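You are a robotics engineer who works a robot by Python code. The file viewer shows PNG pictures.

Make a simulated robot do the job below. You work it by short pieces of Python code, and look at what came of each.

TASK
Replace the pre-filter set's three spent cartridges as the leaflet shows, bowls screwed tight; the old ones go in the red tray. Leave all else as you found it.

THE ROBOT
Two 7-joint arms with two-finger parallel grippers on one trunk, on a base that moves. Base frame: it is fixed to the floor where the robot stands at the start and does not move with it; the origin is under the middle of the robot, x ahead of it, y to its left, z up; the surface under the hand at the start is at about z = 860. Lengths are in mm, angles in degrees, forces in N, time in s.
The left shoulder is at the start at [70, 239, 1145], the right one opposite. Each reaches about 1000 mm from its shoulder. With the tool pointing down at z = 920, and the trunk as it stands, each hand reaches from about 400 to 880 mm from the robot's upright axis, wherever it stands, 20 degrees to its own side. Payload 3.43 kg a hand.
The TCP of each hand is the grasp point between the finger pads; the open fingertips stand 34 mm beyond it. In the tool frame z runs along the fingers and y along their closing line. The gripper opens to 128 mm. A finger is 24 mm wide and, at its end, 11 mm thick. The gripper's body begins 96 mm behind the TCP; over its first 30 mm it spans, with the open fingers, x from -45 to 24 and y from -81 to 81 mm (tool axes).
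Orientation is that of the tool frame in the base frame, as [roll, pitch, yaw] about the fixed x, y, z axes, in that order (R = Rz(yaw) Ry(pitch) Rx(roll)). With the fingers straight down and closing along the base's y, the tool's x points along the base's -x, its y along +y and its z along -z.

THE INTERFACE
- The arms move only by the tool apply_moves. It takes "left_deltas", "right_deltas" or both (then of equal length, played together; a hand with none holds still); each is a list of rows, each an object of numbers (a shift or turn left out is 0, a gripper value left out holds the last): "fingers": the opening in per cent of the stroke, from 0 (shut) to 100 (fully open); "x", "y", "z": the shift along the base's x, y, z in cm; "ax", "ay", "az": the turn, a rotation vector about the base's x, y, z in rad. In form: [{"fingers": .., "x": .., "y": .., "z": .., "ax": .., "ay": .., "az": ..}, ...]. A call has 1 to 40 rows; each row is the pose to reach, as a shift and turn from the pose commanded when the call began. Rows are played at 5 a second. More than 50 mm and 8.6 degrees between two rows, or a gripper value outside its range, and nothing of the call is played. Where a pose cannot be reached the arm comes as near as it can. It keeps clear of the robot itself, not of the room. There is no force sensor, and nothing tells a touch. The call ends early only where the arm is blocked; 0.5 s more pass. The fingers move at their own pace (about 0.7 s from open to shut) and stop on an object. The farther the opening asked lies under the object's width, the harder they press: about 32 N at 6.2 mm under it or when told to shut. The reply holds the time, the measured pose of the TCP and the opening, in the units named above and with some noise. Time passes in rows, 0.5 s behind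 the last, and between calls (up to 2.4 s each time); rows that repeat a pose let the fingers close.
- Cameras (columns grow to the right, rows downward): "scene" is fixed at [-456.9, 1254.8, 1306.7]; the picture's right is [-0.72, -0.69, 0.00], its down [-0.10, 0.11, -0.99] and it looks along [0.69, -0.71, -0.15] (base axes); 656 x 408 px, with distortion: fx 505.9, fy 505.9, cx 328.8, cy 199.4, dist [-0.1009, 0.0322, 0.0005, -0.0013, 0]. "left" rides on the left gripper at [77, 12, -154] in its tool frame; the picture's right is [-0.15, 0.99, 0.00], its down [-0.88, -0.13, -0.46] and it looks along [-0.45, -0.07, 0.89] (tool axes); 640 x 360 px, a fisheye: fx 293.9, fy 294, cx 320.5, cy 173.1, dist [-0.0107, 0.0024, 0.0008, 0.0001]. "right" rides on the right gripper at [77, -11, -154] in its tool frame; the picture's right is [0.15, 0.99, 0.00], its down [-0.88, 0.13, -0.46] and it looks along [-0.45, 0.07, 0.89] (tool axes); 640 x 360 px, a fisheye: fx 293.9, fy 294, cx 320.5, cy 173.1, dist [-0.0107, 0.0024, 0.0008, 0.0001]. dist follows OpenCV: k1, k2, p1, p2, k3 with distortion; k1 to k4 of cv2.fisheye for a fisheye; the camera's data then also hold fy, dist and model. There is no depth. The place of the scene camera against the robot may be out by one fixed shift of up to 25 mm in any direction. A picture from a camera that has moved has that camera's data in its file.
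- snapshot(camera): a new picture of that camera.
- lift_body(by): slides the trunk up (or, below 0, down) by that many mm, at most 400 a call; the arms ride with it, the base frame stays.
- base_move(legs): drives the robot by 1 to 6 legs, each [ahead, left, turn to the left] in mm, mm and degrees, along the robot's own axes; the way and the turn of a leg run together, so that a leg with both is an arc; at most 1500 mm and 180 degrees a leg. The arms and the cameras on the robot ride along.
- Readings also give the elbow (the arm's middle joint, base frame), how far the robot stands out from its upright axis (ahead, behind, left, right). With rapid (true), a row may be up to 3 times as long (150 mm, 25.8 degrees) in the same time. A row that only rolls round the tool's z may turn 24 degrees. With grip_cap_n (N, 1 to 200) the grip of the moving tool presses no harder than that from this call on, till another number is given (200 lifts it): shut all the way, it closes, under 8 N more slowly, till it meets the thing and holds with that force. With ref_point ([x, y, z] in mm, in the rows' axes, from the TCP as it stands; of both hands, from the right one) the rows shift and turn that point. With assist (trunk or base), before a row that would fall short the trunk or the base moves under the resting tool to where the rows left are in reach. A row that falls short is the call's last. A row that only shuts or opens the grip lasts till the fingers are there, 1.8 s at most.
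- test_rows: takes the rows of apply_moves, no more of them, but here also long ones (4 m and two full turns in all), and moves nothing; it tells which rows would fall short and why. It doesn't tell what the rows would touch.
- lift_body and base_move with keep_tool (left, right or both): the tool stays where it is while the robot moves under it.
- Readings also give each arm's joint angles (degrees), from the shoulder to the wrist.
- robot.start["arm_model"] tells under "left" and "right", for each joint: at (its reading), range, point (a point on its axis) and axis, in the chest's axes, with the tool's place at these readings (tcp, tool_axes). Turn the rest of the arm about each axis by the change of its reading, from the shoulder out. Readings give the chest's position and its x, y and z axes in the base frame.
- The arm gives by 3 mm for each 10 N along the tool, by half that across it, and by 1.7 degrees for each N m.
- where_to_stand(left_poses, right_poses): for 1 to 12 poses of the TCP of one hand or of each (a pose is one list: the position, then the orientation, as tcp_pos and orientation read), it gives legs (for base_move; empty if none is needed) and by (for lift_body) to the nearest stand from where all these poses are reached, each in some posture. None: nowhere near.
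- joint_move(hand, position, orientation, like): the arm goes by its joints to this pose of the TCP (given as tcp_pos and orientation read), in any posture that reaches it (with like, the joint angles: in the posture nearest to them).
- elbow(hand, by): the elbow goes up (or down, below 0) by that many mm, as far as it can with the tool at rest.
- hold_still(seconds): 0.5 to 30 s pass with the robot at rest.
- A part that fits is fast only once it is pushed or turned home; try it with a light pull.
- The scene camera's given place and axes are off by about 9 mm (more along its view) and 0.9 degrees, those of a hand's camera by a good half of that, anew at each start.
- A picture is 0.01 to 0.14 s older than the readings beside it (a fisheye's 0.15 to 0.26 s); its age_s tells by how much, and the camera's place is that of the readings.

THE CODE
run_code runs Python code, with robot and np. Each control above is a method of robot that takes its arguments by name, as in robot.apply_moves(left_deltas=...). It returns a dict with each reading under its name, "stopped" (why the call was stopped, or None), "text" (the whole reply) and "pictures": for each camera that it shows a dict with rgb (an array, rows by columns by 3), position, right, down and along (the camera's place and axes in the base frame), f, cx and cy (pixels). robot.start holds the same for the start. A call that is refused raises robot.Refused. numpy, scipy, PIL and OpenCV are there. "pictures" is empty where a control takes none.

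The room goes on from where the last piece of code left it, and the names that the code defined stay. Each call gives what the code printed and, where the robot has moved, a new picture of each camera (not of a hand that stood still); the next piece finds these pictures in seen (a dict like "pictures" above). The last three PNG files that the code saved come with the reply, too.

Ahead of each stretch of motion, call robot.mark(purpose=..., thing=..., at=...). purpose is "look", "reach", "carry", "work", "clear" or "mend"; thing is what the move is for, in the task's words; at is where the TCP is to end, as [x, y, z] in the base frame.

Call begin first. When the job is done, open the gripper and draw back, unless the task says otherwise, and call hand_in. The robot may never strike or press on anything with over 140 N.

Request:
begin()

```text
The code runs in /workdir/runs/start0.
t: 0.0
left_tcp_pos: [399.4, 338.5, 1171.5]
left_orientation: [180.0, 0.0, -179.8]
left_finger_gap: 127.9
left_joint angles: [-8.3, 129.8, 31.6, 123.1, 133.1, -83.2, 44.9]
left_elbow: [139.5, 557.3, 1425.5]
right_tcp_pos: [517.1, -77.9, 1146.7]
right_orientation: [180.0, -0.1, 179.9]
right_finger_gap: 128.1
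right_joint angles: [122.2, 26.2, -95.3, 103.9, -60.0, 92.1, -103.0]
right_elbow: [407.6, -400.2, 1356.1]
trunk travel left (down, up): [-625.0, 315.0]
robot x, y, heading: [3.1, 0.3, -0.0]
stands out: [563.0, 299.0, 646.0, 465.0]
chest position: [4.4, 2.3, 1145.2]
chest axes: [[1.0, 0.0, -0.0032], [0.0, 1.0, -0.0009], [0.0032, 0.0009, 1.0]]
at 0 s; pictures: scene, right, left
```

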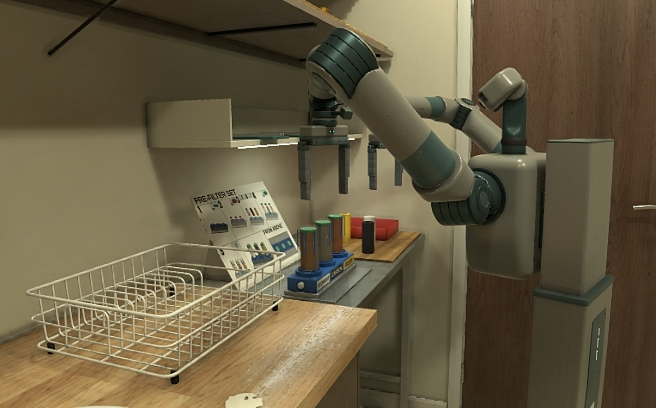

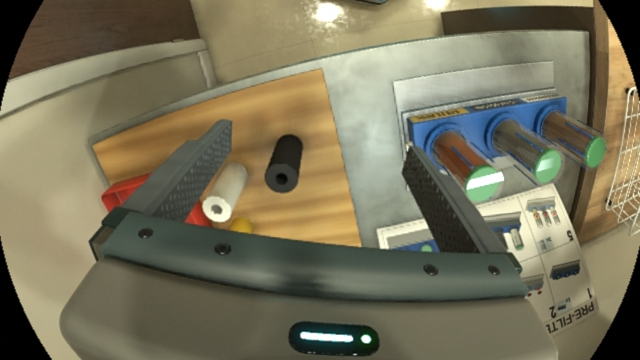

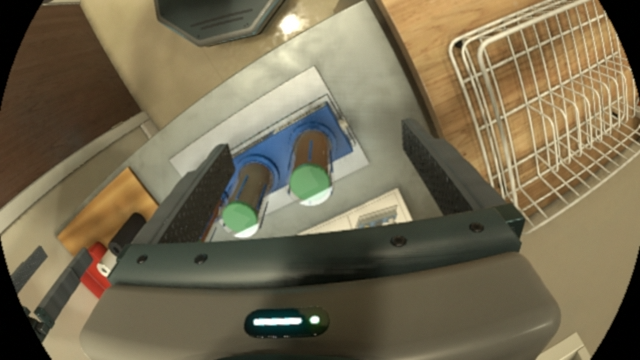

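```python
from PIL import Image
import cv2, json
print({k:(v if k not in('pictures',) else None) for k,v in robot.start.items()})
P=robot.start['pictures']
for k,v in P.items():
    print(k,{a:b for a,b in v.items() if a!='rgb'})
def save(im,name,box=None,s=3):
    I=Image.fromarray(np.asarray(im).astype(np.uint8))
    if box: I=I.crop(box)
    I=I.resize((int(I.width*s),int(I.height*s)),Image.LANCZOS); I.save(name)
save(P['scene']['rgb'],'a.png',(170,160,430,320),5)
save(P['right']['rgb'],'b.png',None,2)
save(P['left']['rgb'],'c.png',None,2)
```

```text
{'stopped': None, 'text': 't: 0.0\nleft_tcp_pos: [399.4, 338.5, 1171.5]\nleft_orientation: [180.0, 0.0, -179.8]\nleft_finger_gap: 127.9\nleft_joint angles: [-8.3, 129.8, 31.6, 123.1, 133.1, -83.2, 44.9]\nleft_elbow: [139.5, 557.3, 1425.5]\nright_tcp_pos: [517.1, -77.9, 1146.7]\nright_orientation: [180.0, -0.1, 179.9]\nright_finger_gap: 128.1\nright_joint angles: [122.2, 26.2, -95.3, 103.9, -60.0, 92.1, -103.0]\nright_elbow: [407.6, -400.2, 1356.1]\ntrunk travel left (down, up): [-625.0, 315.0]\nrobot x, y, heading: [3.1, 0.3, -0.0]\nstands out: [563.0, 299.0, 646.0, 465.0]\nchest position: [4.4, 2.3, 1145.2]\nchest axes: [[1.0, 0.0, -0.0032], [0.0, 1.0, -0.0009], [0.0032, 0.0009, 1.0]]', 't': 0.0, 'left_tcp_pos': [399.4, 338.5, 1171.5], 'left_orientation': [180.0, 0.0, -179.8], 'left_finger_gap': 127.9, 'left_joint angles': [-8.3, 129.8, 31.6, 123.1, 133.1, -83.2, 44.9], 'left_elbow': [139.5, 557.3, 1425.5], 'right_tcp_pos': [517.1, -77.9, 1146.7], 'right_orientation': [180.0, -0.1, 179.9], 'right_finger_gap': 128.1, 'right_joint angles': [122.2, 26.2, -95.3, 103.9, -60.0, 92.1, -103.0], 'right_elbow': [407.6, -400.2, 1356.1], 'trunk travel left (down, up)': [-625.0, 315.0], 'robot x, y, heading': [3.1, 0.3, -0.0], 'stands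 out': [563.0, 299.0, 646.0, 465.0], 'chest position': [4.4, 2.3, 1145.2], 'chest axes': [[1.0, 0.0, -0.0032], [0.0, 1.0, -0.0009], [0.0032, 0.0009, 1.0]], 'pictures': None, 'arm_model': {'left': {'at': [-8.34, 129.83, 31.59, 123.12, 133.14, -83.2, 44.94], 'range': [[-66.0, 170.0], [-23.0, 147.0], [-147.0, 147.0], [2.0, 144.0], [-164.0, 164.0], [-115.0, 115.0], [-172.0, 172.0]], 'point': [[66.4, 162.2, 0.7], [66.4, 238.4, 0.8], [78.1, 337.0, 82.4], [134.7, 556.2, 281.8], [229.1, 495.7, 291.7], [390.3, 335.4, 265.4], [390.7, 335.4, 210.4]], 'axis': [[0.0, -1.0, -0.0009], [0.9899, 0.0001, -0.142], [-0.0909, -0.7673, -0.6348], [0.4257, 0.5463, -0.7214], [-0.7044, 0.7005, 0.1148], [-0.7056, -0.7086, -0.0051], [-0.0061, -0.0011, 1.0]], 'slides': [False, False, False, False, False, False, False], 'tcp': [391.8, 335.6, 29.4], 'tool_axes': [[-1.0, -0.0011, -0.0061], [-0.0011, 1.0, 0.0011], [0.0061, 0.0011, -1.0]]}, 'right': {'at': [122.24, 26.22, -95.27, 103.93, -59.97, 92.09, -103.03], 'range': [[-66.0, 170.0], [-23.0, 147.0], [-147.0, 147.0], [2.0, 144.0], [-164.0, 164.0], [-115.0, 115.0], [-172.0, 172.0]], 'point': [[66.4, -164.3, 0.4], [66.4, -240.5, 0.3], [163.7, -297.3, 62.1], [404.5, -400.8, 211.4], [456.2, -302.9, 232.1], [507.9, -80.1, 240.9], [508.2, -80.1, 185.9]], 'axis': [[0.0, -1.0, -0.0009], [0.5361, 0.0008, -0.8441], [0.7573, -0.4422, 0.4806], [-0.4996, 0.0816, 0.8624], [0.2259, 0.9734, 0.0387], [-0.9741, 0.2262, -0.0054], [0.0058, 0.001, -1.0]], 'slides': [False, False, False, False, False, False, False], 'tcp': [509.2, -79.9, 4.9], 'tool_axes': [[-1.0, 0.0009, -0.0058], [0.0009, 1.0, 0.001], [0.0058, 0.001, -1.0]]}}}
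scene {'position': array([-456.9, 1254.8, 1306.7]), 'right': array([-0.7207, -0.6933,  0.    ]), 'down': array([-0.1018,  0.1058, -0.9892]), 'along': array([ 0.6857, -0.7129, -0.1468]), 'f': 505.9, 'cx': 328.8, 'cy': 199.4, 'fy': 505.9, 'dist': array([-0.1009,  0.0322,  0.0005, -0.0013,  0.    ]), 'model': 'radial', 'age_s': 0.071}
right {'position': array([ 438.6,  -88. , 1297.5]), 'right': array([-1.457e-01,  9.894e-01, -5.000e-04]), 'down': array([0.881 , 0.13  , 0.4548]), 'along': array([ 0.4501,  0.0658, -0.8905]), 'f': 293.9, 'cx': 320.5, 'cy': 173.1, 'fy': 294.0, 'dist': array([-0.0107,  0.0024,  0.0008,  0.0001]), 'model': 'fisheye', 'age_s': 0.204}
left {'position': array([ 321.6,  348.5, 1325.1]), 'right': array([ 1.456e-01,  9.894e-01, -1.000e-04]), 'down': array([ 0.8814, -0.1297,  0.4542]), 'along': array([ 0.4494, -0.0662, -0.8909]), 'f': 293.9, 'cx': 320.5, 'cy': 173.1, 'fy': 294.0, 'dist': array([-0.0107,  0.0024,  0.0008,  0.0001]), 'model': 'fisheye', 'age_s': 0.181}
at 0 s; pictures: a.png, b.png, c.png
```

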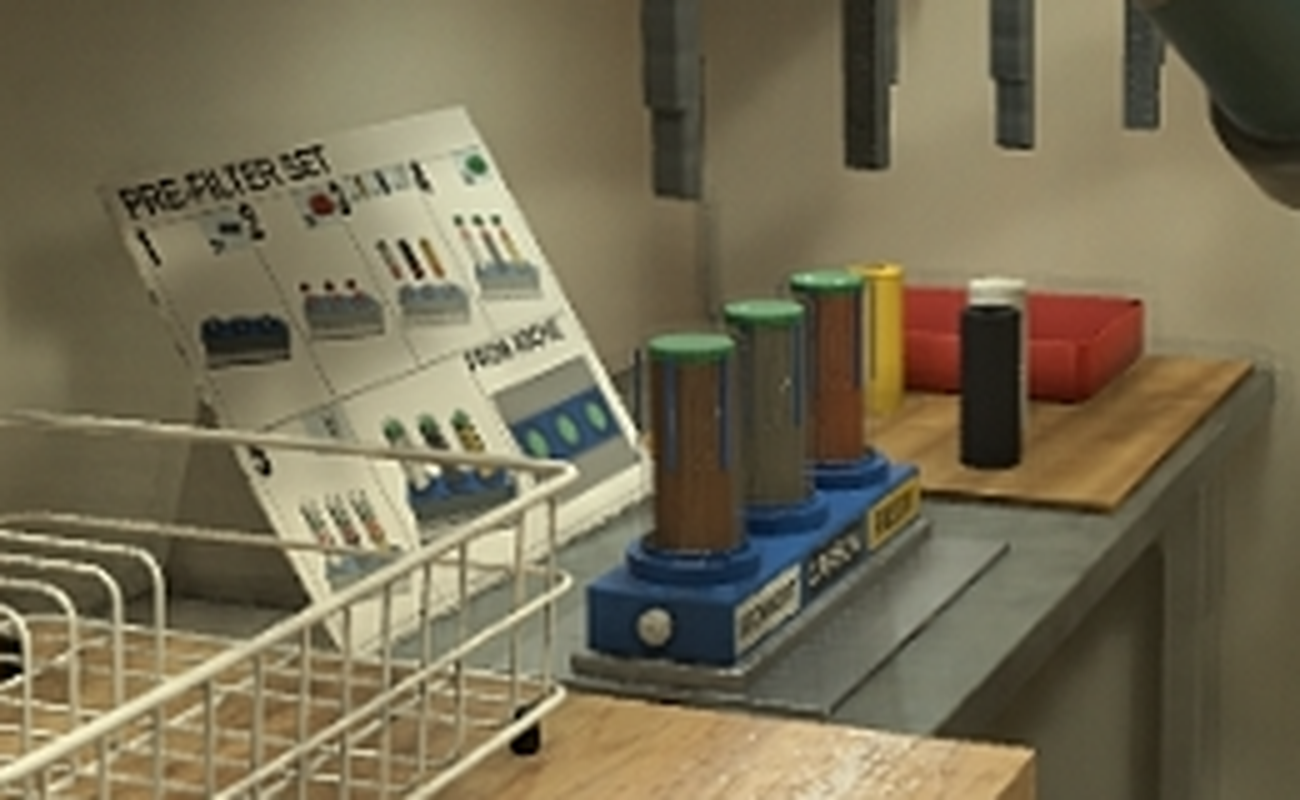

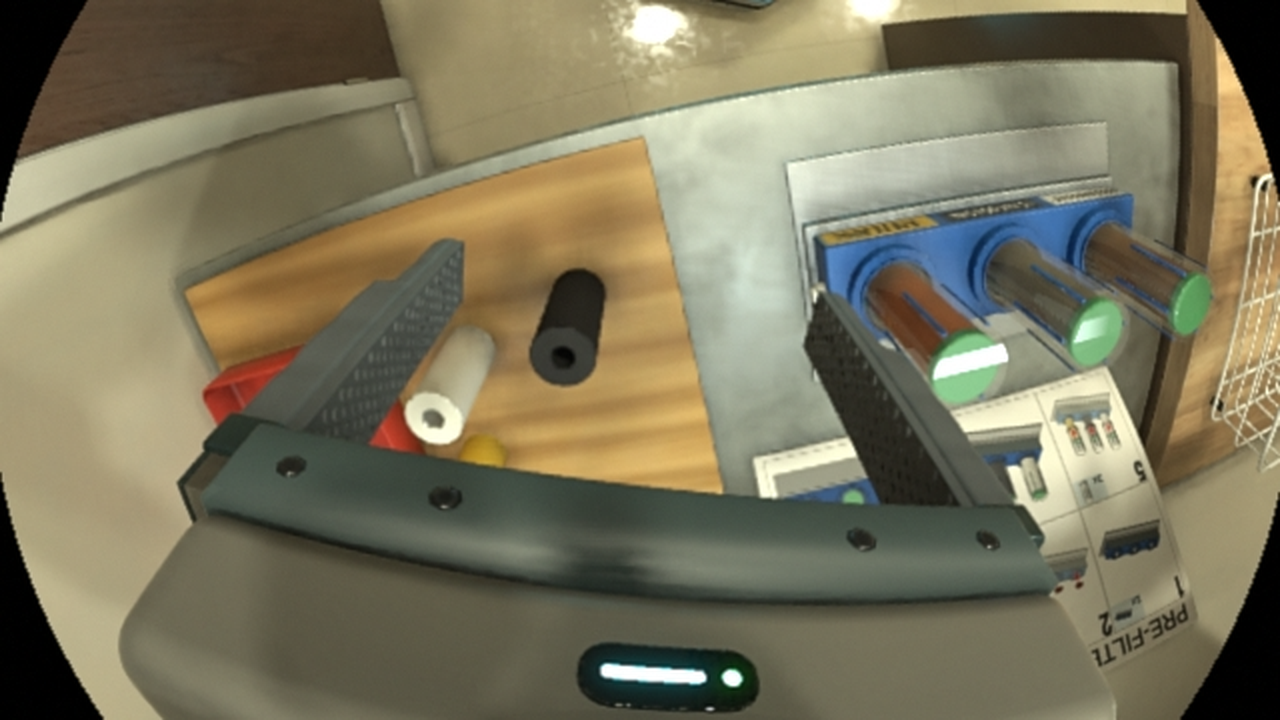

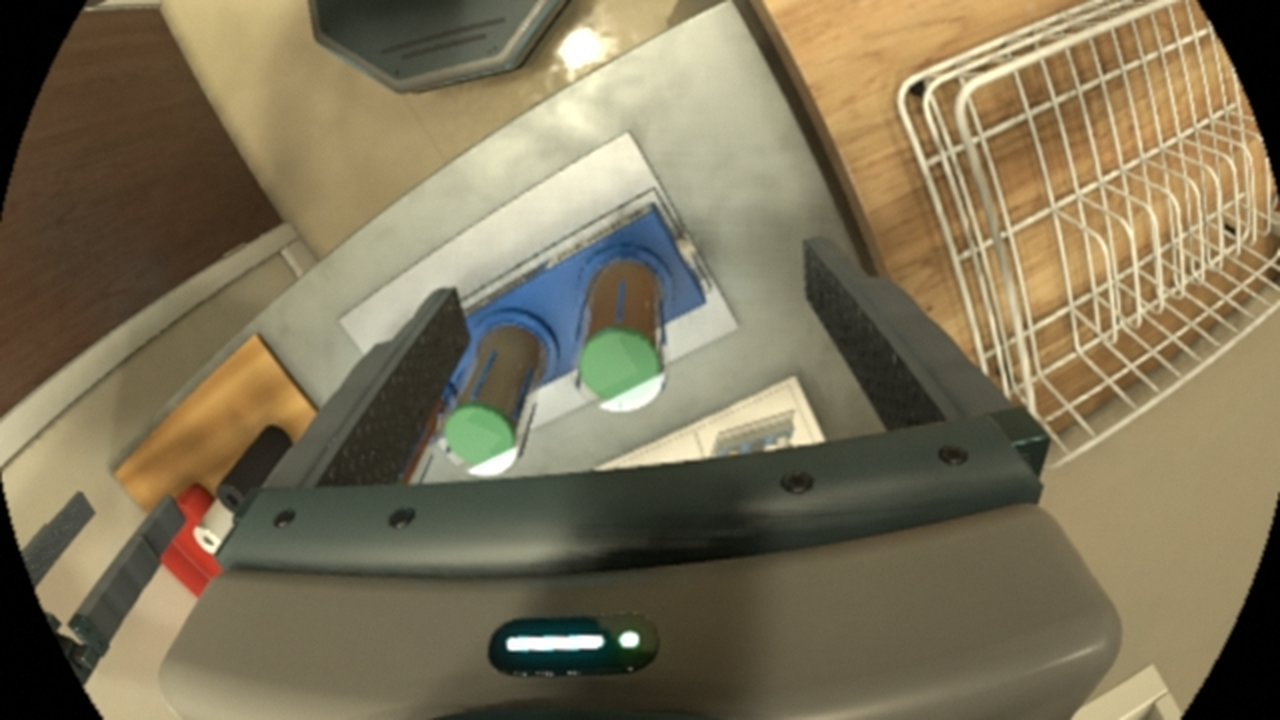

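```python
from scipy.spatial.transform import Rotation as Rot
def ray(c,u,v):
    K=np.array([[c['f'],0,c['cx']],[0,c['fy'],c['cy']],[0,0,1.]])
    p=np.array([[[u,v]]],float)
    if c['model']=='fisheye':
        xd=(u-c['cx'])/c['f']; yd=(v-c['cy'])/c['fy']; td=np.hypot(xd,yd); t=td; k=c['dist']
        for _ in range(20):
            t=td/(1+k[0]*t**2+k[1]*t**4+k[2]*t**6+k[3]*t**8)
        s=np.sin(t)/max(td,1e-9); d=np.array([xd*s,yd*s,np.cos(t)])
    else:
        q=cv2.undistortPoints(p,K,np.array(c['dist']))[0,0]; d=np.array([q[0],q[1],1.])
    w=d[0]*np.array(c['right'])+d[1]*np.array(c['down'])+d[2]*np.array(c['along'])
    return np.array(c['position'],float),w/np.linalg.norm(w)
def proj(c,X):
    X=np.asarray(X,float); D=X-np.array(c['position'])
    x=D@np.array(c['right']); y=D@np.array(c['down']); z=D@np.array(c['along']); k=c['dist']
    if c['model']=='fisheye':
        r=np.hypot(x,y); t=np.arctan2(r,z); td=t*(1+k[0]*t**2+k[1]*t**4+k[2]*t**6+k[3]*t**8)
        s=td/np.maximum(r,1e-9); return np.stack([c['cx']+c['f']*x*s,c['cy']+c['fy']*y*s],-1)
    x=x/z;y=y/z;r2=x*x+y*y; g=1+k[0]*r2+k[1]*r2**2+k[4]*r2**3
    xd=x*g+2*k[2]*x*y+k[3]*(r2+2*x*x); yd=y*g+k[2]*(r2+2*y*y)+2*k[3]*x*y
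    return np.stack([c['cx']+c['f']*xd,c['cy']+c['fy']*yd],-1)
def onz(c,u,v,z):
    o,d=ray(c,u,v); return o+d*(z-o[2])/d[2]
def tri(*obs):
    A=np.zeros((3,3));b=np.zeros(3);R=[]
    for c,u,v in obs:
        o,d=ray(c,u,v);M=np.eye(3)-np.outer(d,d);A+=M;b+=M@o;R.append((o,M))
    X=np.linalg.solve(A,b); return X.round(1),[round(float(np.linalg.norm(M@(X-o))),1) for o,M in R]
def avg(cam,n=8):
    L=[robot.snapshot(camera=cam)['pictures'][cam] for _ in range(n)]
    c=dict(L[-1]); c['rgb']=np.mean([l['rgb'].astype(float) for l in L],0)
    for k in('position','right','down','along'): c[k]=np.mean([l[k] for l in L],0)
    return c
S0=avg('scene');R0=avg('right');L0=avg('left')
save(S0['rgb'],'a.png',(185,175,305,295),10)
save(np.rot90(R0['rgb'][170:345,470:610],2),'b.png',None,7)
sc=lambda x,y:(S0,170+x/5-.5,160+y/5-.5)
rc=lambda x,y:(R0,x/2-.5,y/2-.5)
lc=lambda x,y:(L0,x/2-.5,y/2-.5)
print('cap1',tri(sc(692,343),rc(1190,305),lc(620,368)),tri(rc(1190,305),lc(620,368)))
print('cap2',tri(sc(765,308),rc(1097,332),lc(480,438)),tri(rc(1097,332),lc(480,438)))
print('cap3',tri(sc(828,277),rc(968,368)))
print('black',tri(sc(990,307),rc(563,356),lc(230,497)))
print('white',tri(sc(997,283),rc(433,417),lc(207,540)))
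print('plate corner',tri(sc(1008,542),rc(787,163),lc(340,321)),tri(sc(830,712),rc(1107,123),lc(628,131)))
print('board',tri(sc(1115,508),rc(644,139),lc(258,335)),tri(sc(1253,362),rc(186,290),lc(114,470)))
print('leaflet',tri(sc(350,660),rc(1107,367),lc(796,376)),tri(sc(655,490),rc(754,458)),tri(sc(100,185),rc(1198,640)))
```

```text
cap1 (array([ 491.4,  323. , 1026.8]), [19.1, 7.5, 13.5]) (array([ 482.8,  312.2, 1030. ]), [0.8, 0.8])
cap2 (array([ 529. ,  226.5, 1028.2]), [20.7, 8.0, 14.6]) (array([ 519.3,  216. , 1031.6]), [0.7, 0.7])
cap3 (array([ 574.6,  139.6, 1024.5]), [13.7, 13.7])
black (array([ 624.6, -104.8,  970.6]), [28.4, 10.1, 19.0])
white (array([ 689.7, -194.3,  968.6]), [29.9, 10.9, 19.5])
plate corner (array([497.1,  38.4, 858. ]), [22.6, 10.7, 12.3]) (array([375.5, 339.3, 855.7]), [17.7, 6.7, 11.4])
board (array([495.9, -71.3, 859.9]), [22.1, 10.1, 12.7]) (array([ 655.3, -483.1,  876.3]), [28.8, 15.5, 18.6])
leaflet (array([618.6, 465.6, 852.6]), [15.7, 6.2, 12.6]) (array([791.7,  83.5, 839.3]), [13.9, 13.9]) (array([ 772.4,  533.6, 1118.7]), [7.7, 7.7])
at 0 s; pictures: a.png, b.png
```

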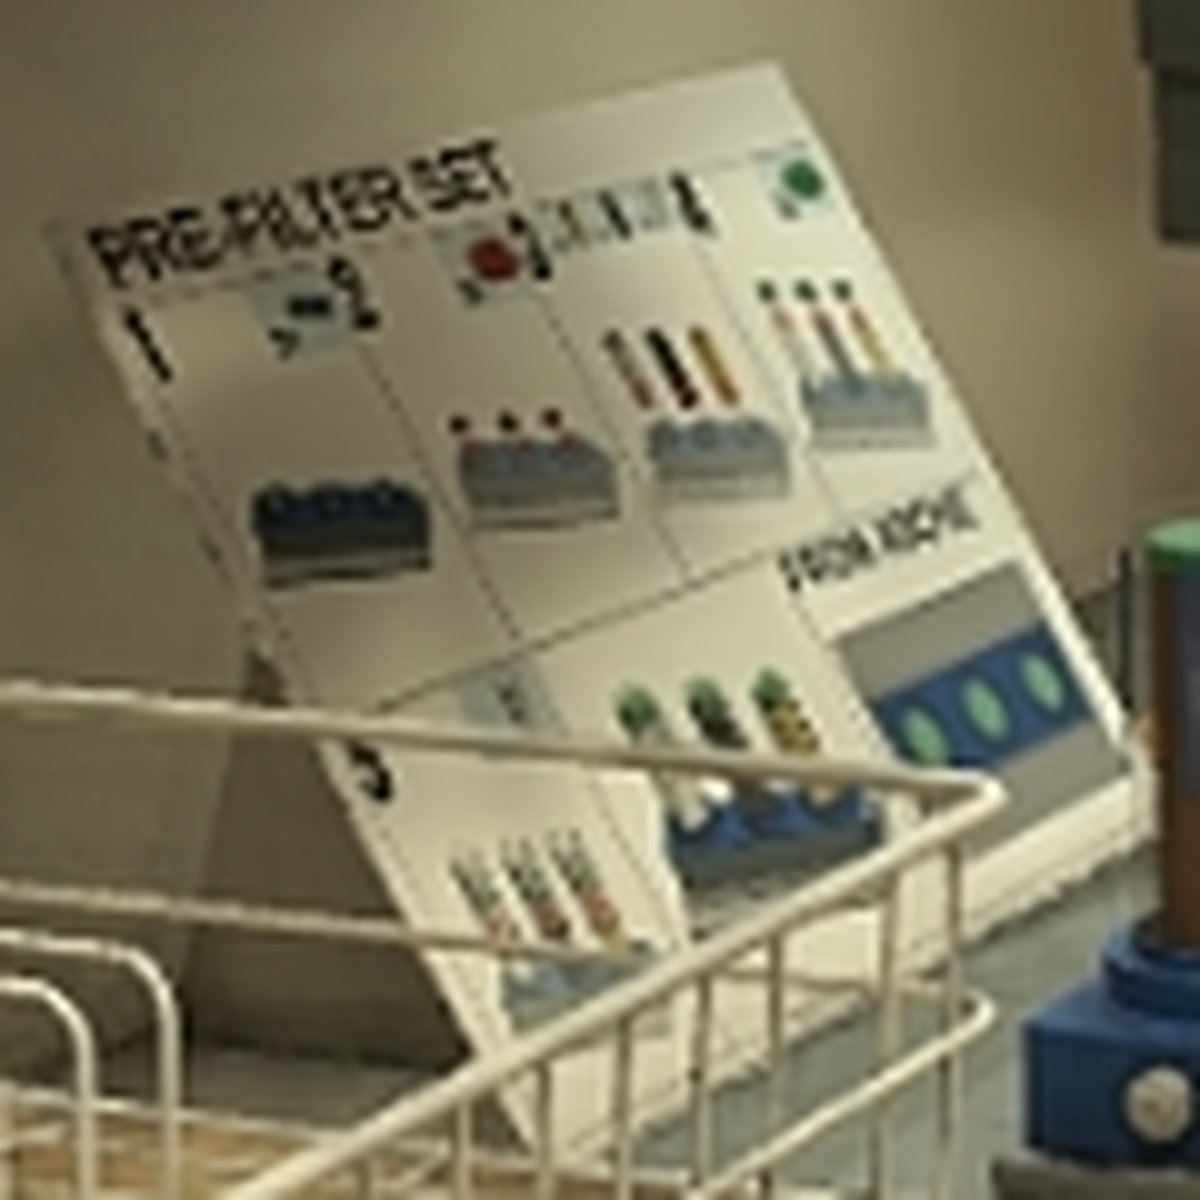

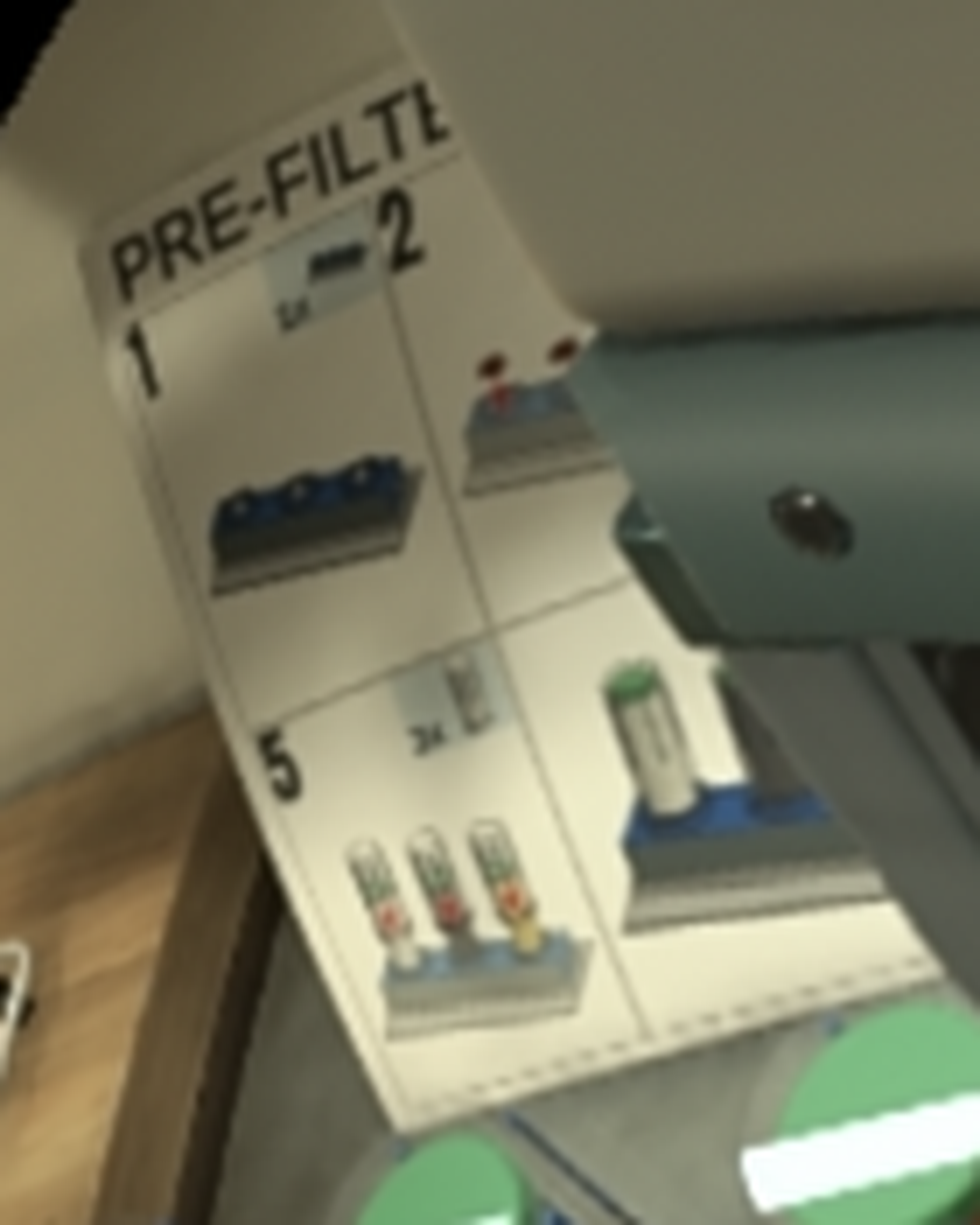

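```python
from PIL import ImageDraw
def crop(c,box,s=6,step=10,pts=None,gain=1.0,lines=None):
    im=np.clip(255*(np.asarray(c['rgb'],float)/255)**(1/gain),0,255).astype(np.uint8)
    I=Image.fromarray(im).crop(box); I=I.resize((I.width*s,I.height*s),Image.BICUBIC); d=ImageDraw.Draw(I)
    f=lambda u,v:((u-box[0]+.5)*s,(v-box[1]+.5)*s)
    for u in range((box[0]//step+1)*step,box[2],step):
        x=f(u,0)[0]; d.line([(x,0),(x,8)],fill=(255,255,0)); d.text((x-8,9),str(u),fill=(255,255,0))
        for v in range((box[1]//step+1)*step,box[3],step):
            y=f(0,v)[1]; d.point([(x,y),(x+1,y),(x,y+1),(x-1,y),(x,y-1)],fill=(255,0,255))
    for v in range((box[1]//step+1)*step,box[3],step):
        y=f(0,v)[1]; d.line([(0,y),(8,y)],fill=(255,255,0)); d.text((10,y-5),str(v),fill=(255,255,0))
    if pts is not None:
        for u,v in np.asarray(pts).reshape(-1,2):
            x,y=f(u,v); d.ellipse([x-1.5,y-1.5,x+1.5,y+1.5],fill=(255,0,0))
    if lines is not None:
        for l in lines: d.line([f(u,v) for u,v in l],fill=(255,0,0))
    return I
crop(S0,(270,120,430,320),7,gain=1.3).save('a.png')
crop(R0,(380,40,620,230),6).save('b.png')
crop(L0,(160,50,430,250),5).save('c.png')
```

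```text
at 0 s; pictures: a.png, b.png, c.png
```

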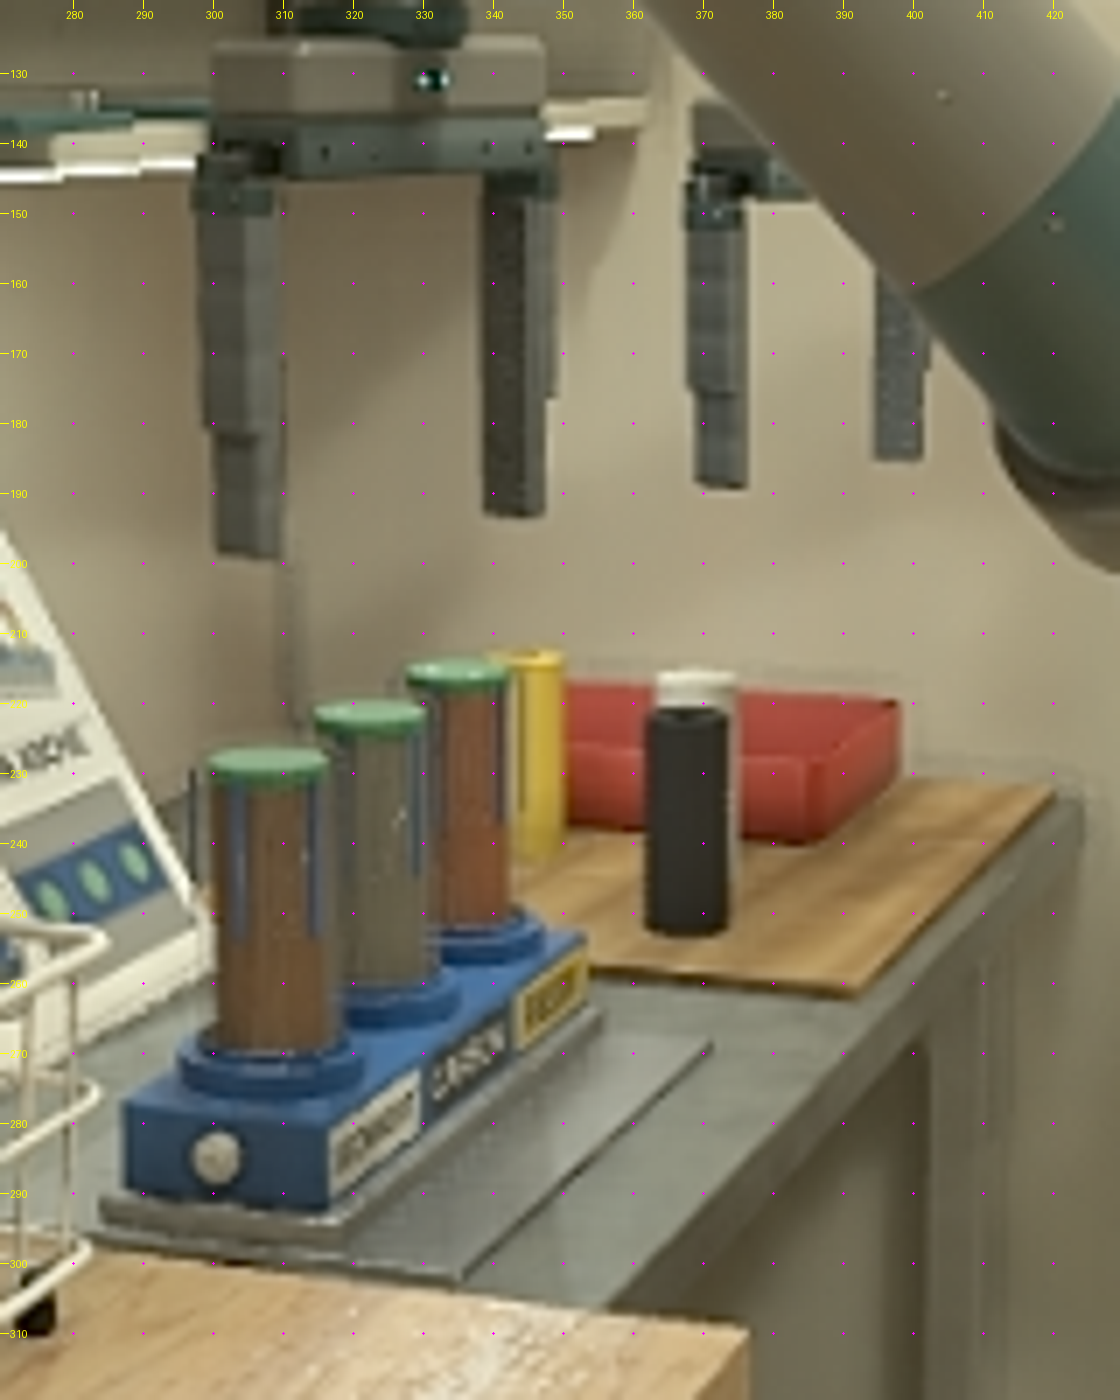

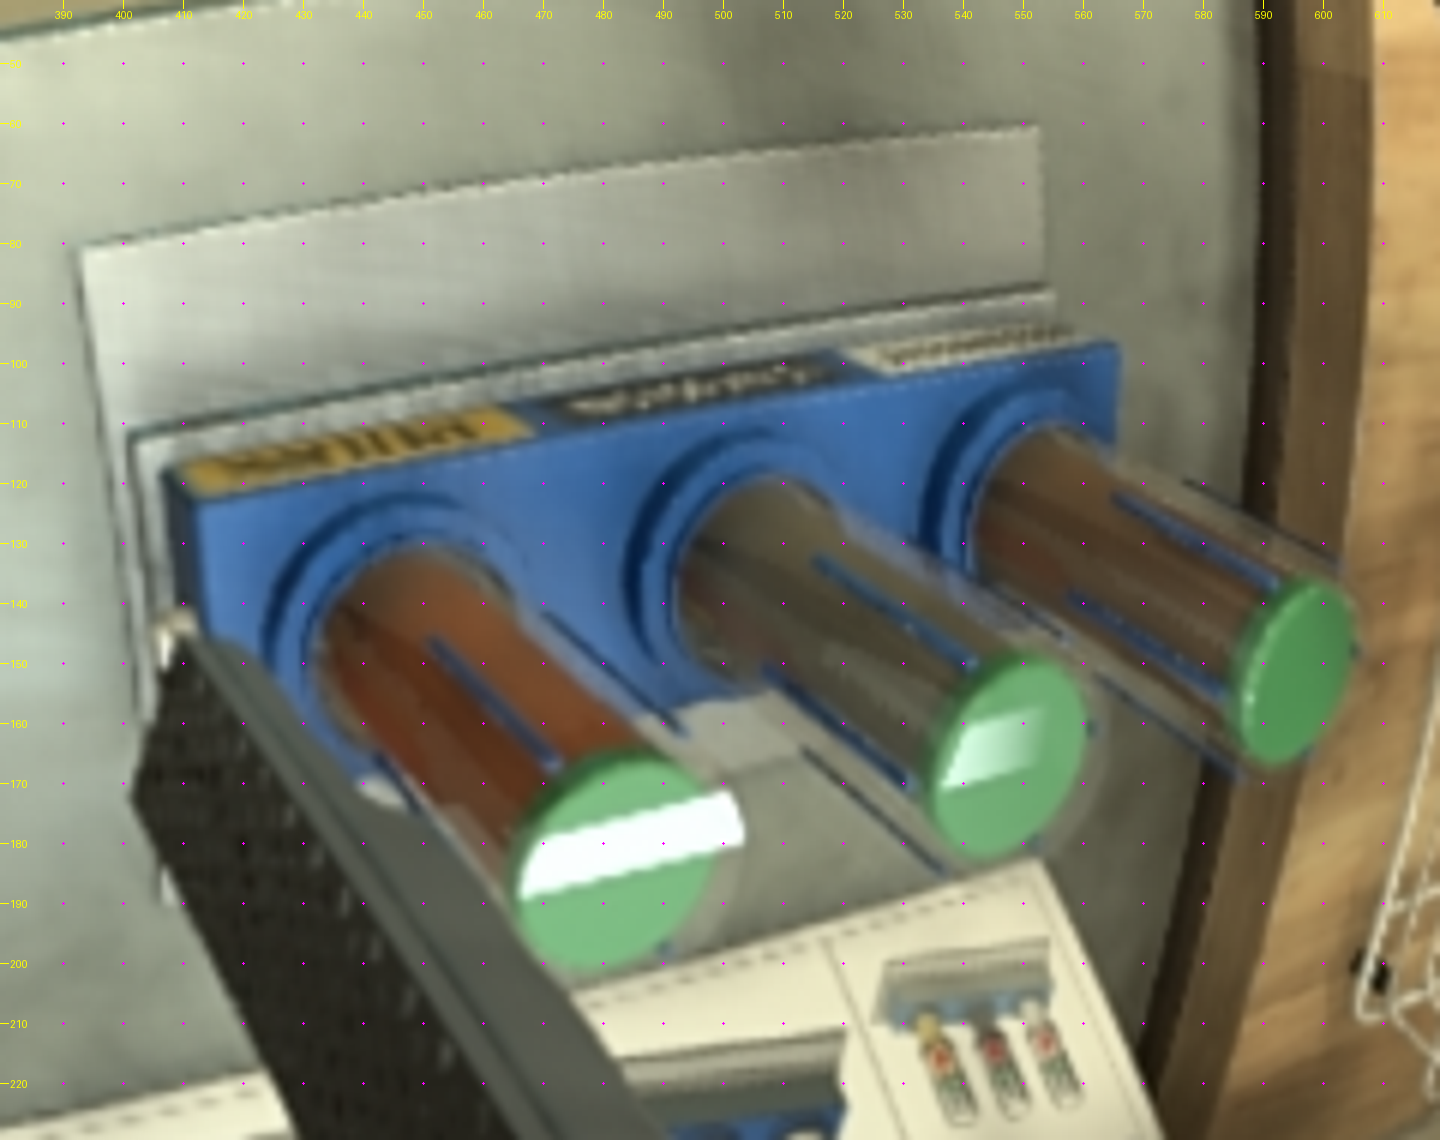

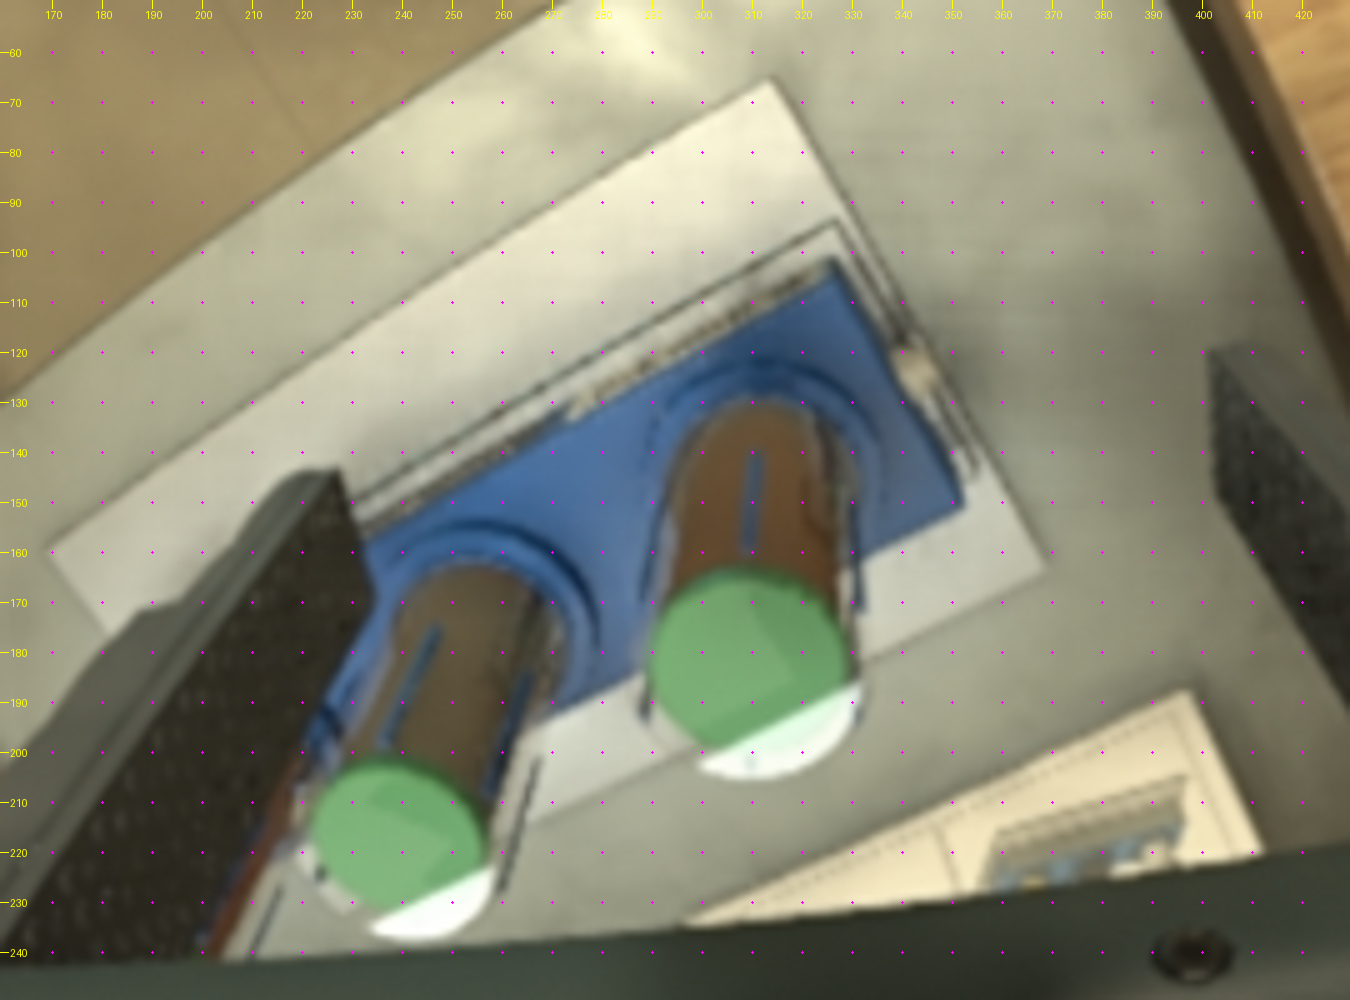

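```python
crop(R0,(80,55,370,250),5).save('a.png')
crop(S0,(0,0,656,408),2,step=50,gain=1.5).save('b.png')
crop(L0,(0,0,640,360),2,step=50,gain=1.2).save('c.png')
```

```text
at 0 s; pictures: a.png, b.png, c.png
```

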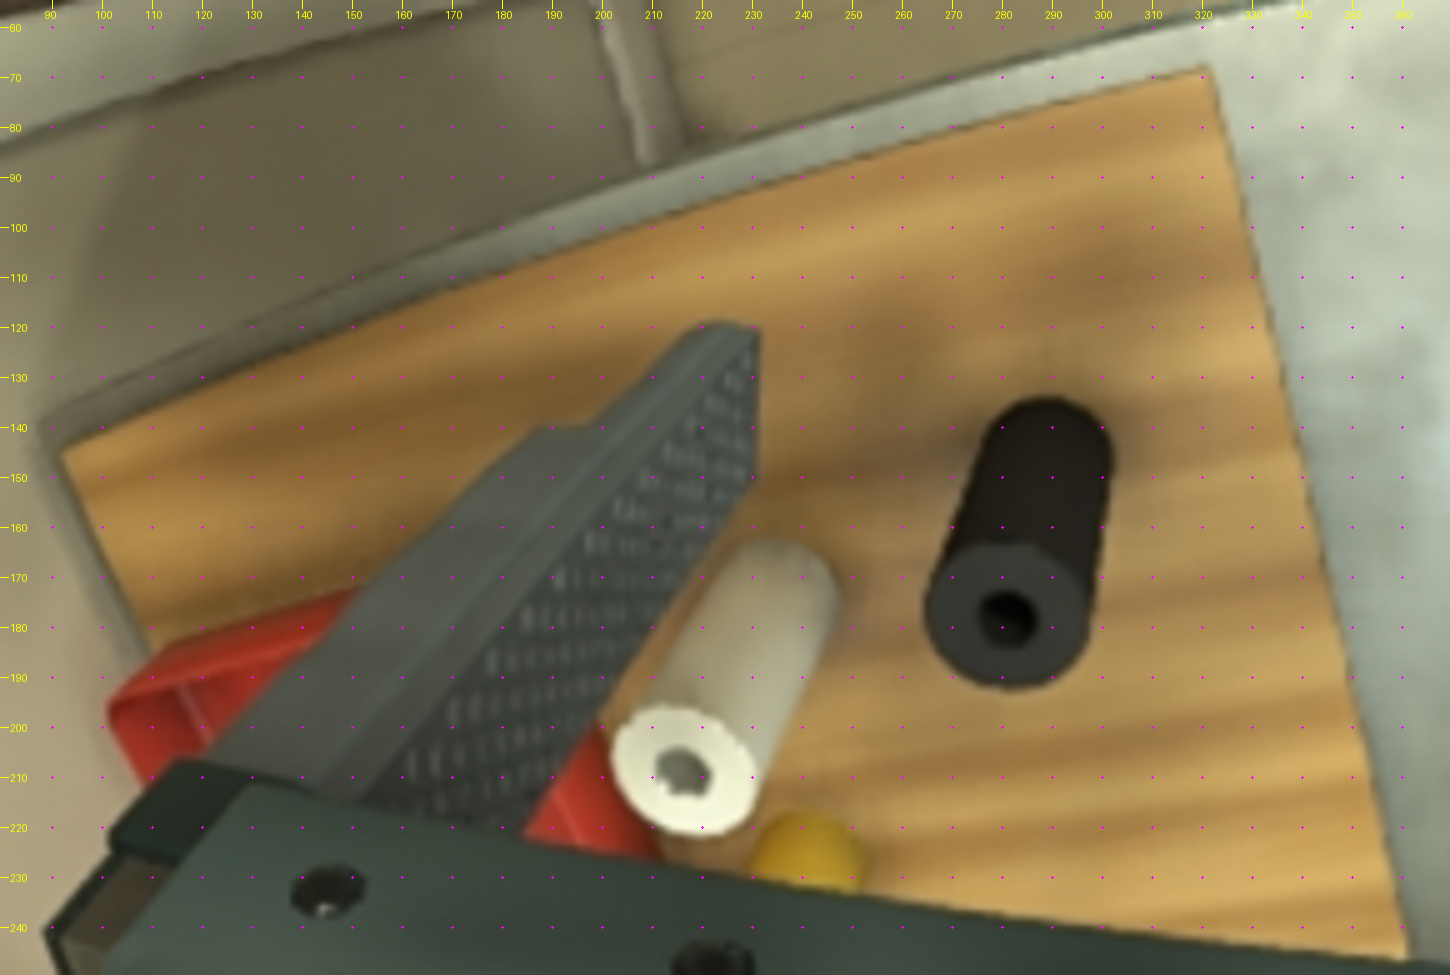

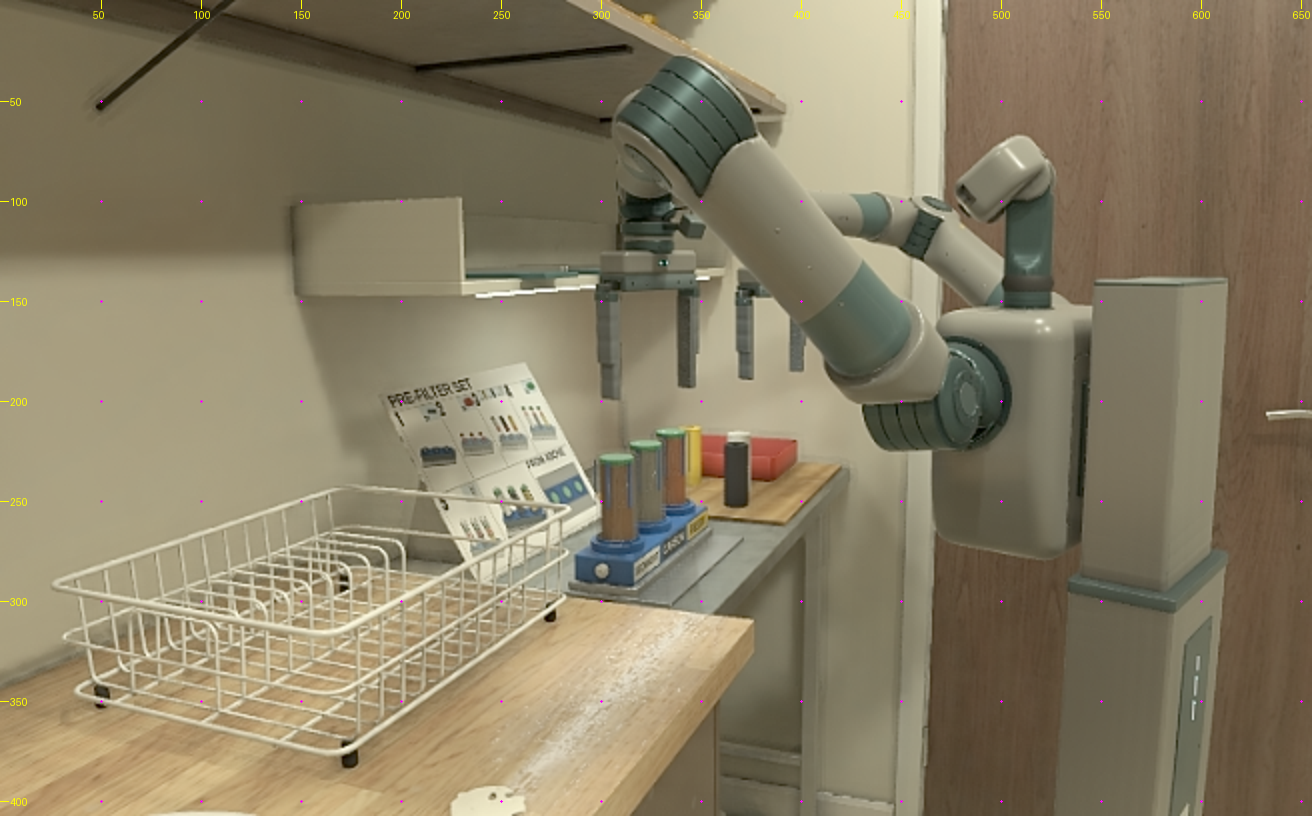

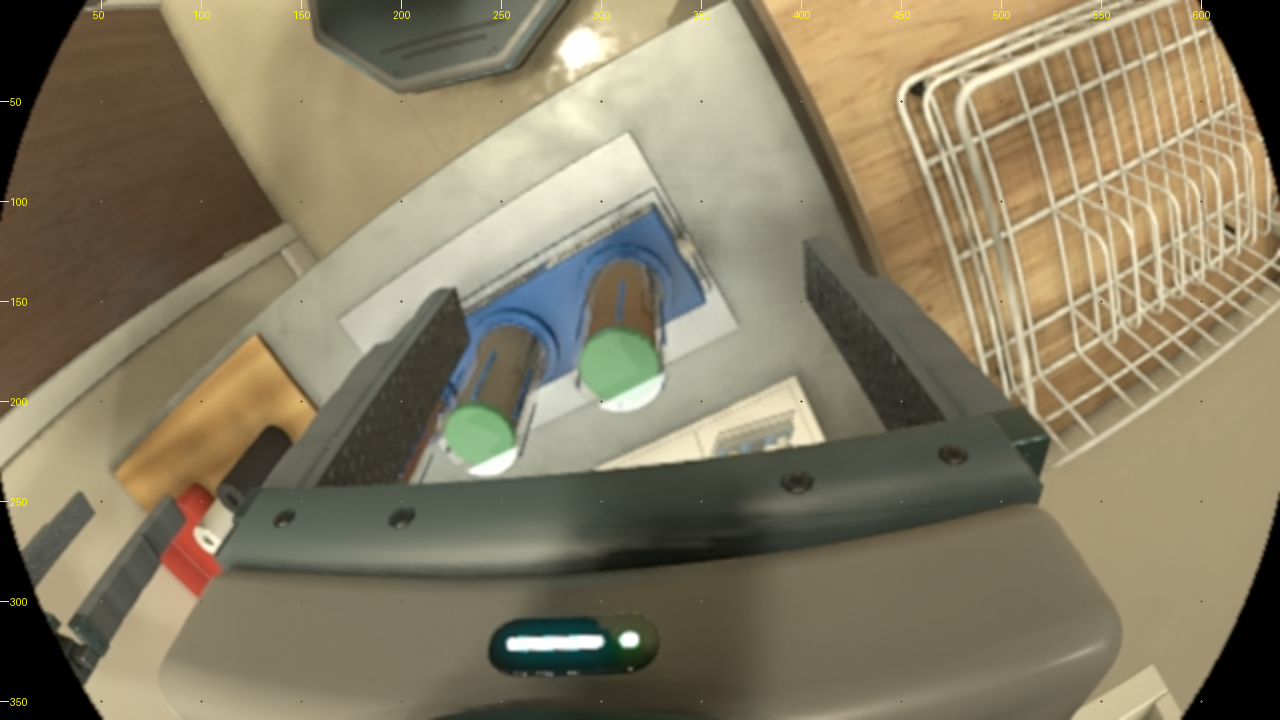

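```python
from scipy.optimize import least_squares
def RM(o): return Rot.from_euler('xyz',o,degrees=True).as_matrix()
def look(cam,n=5):
    rs=[robot.snapshot(camera=cam) for _ in range(n)]
    L=[r['pictures'][cam] for r in rs]
    c=dict(L[-1]); c['rgb']=np.mean([l['rgb'].astype(float) for l in L],0); c['cam']=cam
    for k in('position','right','down','along'): c[k]=np.mean([l[k] for l in L],0)
    if cam!='scene' and cam+'_tcp_pos' in rs[0]:
        c['tcp']=np.mean([r[cam+'_tcp_pos'] for r in rs],0)
        c['R']=Rot.from_euler('xyz',[r[cam+'_orientation'] for r in rs],degrees=True).mean().as_matrix()
        c['gap']=np.mean([r[cam+'_finger_gap'] for r in rs])
    return c
r=robot.snapshot(camera='left'); print(r['text']); print(r.keys())
S0=look('scene',8);R0=look('right',8);L0=look('left',8)
for c in(R0,L0):
    if 'tcp' in c:
        print(c['tcp'],c['R'].T@(c['position']-c['tcp']),[ (c['R'].T@c[k]).round(4) for k in('right','down','along')])
        for y in(-64,64):
            for x in(12,-12): print(x,y,proj(c,c['tcp']+c['R']@[x,y,34]).round(1))
```

```text
taken
dict_keys(['stopped', 'text', 'taken', 'pictures'])
at 0 s; pictures: none, as the robot has not moved
```

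```python
MOUNT={}
for h in('left','right'):
    c=P[h];R=RM(robot.start[h+'_orientation']);t=np.array(robot.start[h+'_tcp_pos'])
    C=np.stack([c['right'],c['down'],c['along']],1)
    MOUNT[h]=(R.T@(c['position']-t),Rot.from_matrix(R.T@C).as_matrix()); print(h,MOUNT[h])
def toolpose(c):
    p,M=MOUNT[c['cam']];C=Rot.from_matrix(np.stack([c['right'],c['down'],c['along']],1)).as_matrix()
    R=C@M.T; return c['position']-R@p,R
for c in(R0,L0):
    t,R=toolpose(c);print(t,Rot.from_matrix(R).as_euler('xyz',degrees=True))
    for y in(-64,64):
        for x in(12,-12): print(x,y,proj(c,t+R@[x,y,34]).round(1))
for i in range(4):
    c=robot.snapshot(camera='left')['pictures']['left'];print(c['position'],c['along'])
W=Image.new('RGB',(1400,1400))
W.paste(crop(R0,(205,105,275,175),10,gain=1.5),(0,0));W.paste(crop(R0,(380,125,450,195),10,gain=1.5),(700,0))
W.paste(crop(L0,(200,125,270,195),10,gain=1.5),(0,700));W.paste(crop(L0,(375,105,445,175),10,gain=1.5),(700,700));W.save('a.png')
```

```text
left (array([  77.7646195 ,   10.27151176, -153.6       ]), array([[-1.49056243e-01, -8.80941985e-01, -4.49136343e-01],
       [ 9.88828716e-01, -1.32756284e-01, -6.77756540e-02],
       [ 8.07474047e-05, -4.54221298e-01,  8.90888885e-01]]))
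right (array([  78.7453286 ,  -10.23699289, -150.66279302]), array([[ 1.47422406e-01, -8.80000369e-01, -4.51515209e-01],
       [ 9.89073318e-01,  1.31524390e-01,  6.65981025e-02],
       [ 7.78907558e-04, -4.56399698e-01,  8.89774527e-01]]))
[ 517.1  -77.9 1146.7] [ 1.800e+02 -1.000e-01  1.799e+02]
12 -64 [227.9 125.1]
-12 -64 [227.2 157. ]
12 64 [411.2 150.7]
-12 64 [402.4 180.4]
[ 399.4  338.5 1171.5] [ 1.80000000e+02  1.27222187e-14 -1.79800000e+02]
12 -64 [231.  148.6]
-12 -64 [239.6 178.1]
12 64 [412.1 123. ]
-12 64 [413.  154.6]
[ 321.6  348.5 1325.1] [ 0.4494 -0.0662 -0.8909]
[ 321.6  348.5 1325.1] [ 0.4494 -0.0662 -0.8909]
[ 321.6  348.5 1325.1] [ 0.4494 -0.0662 -0.8909]
[ 321.6  348.5 1325.1] [ 0.4494 -0.0662 -0.8909]
at 0 s; pictures: a.png
```

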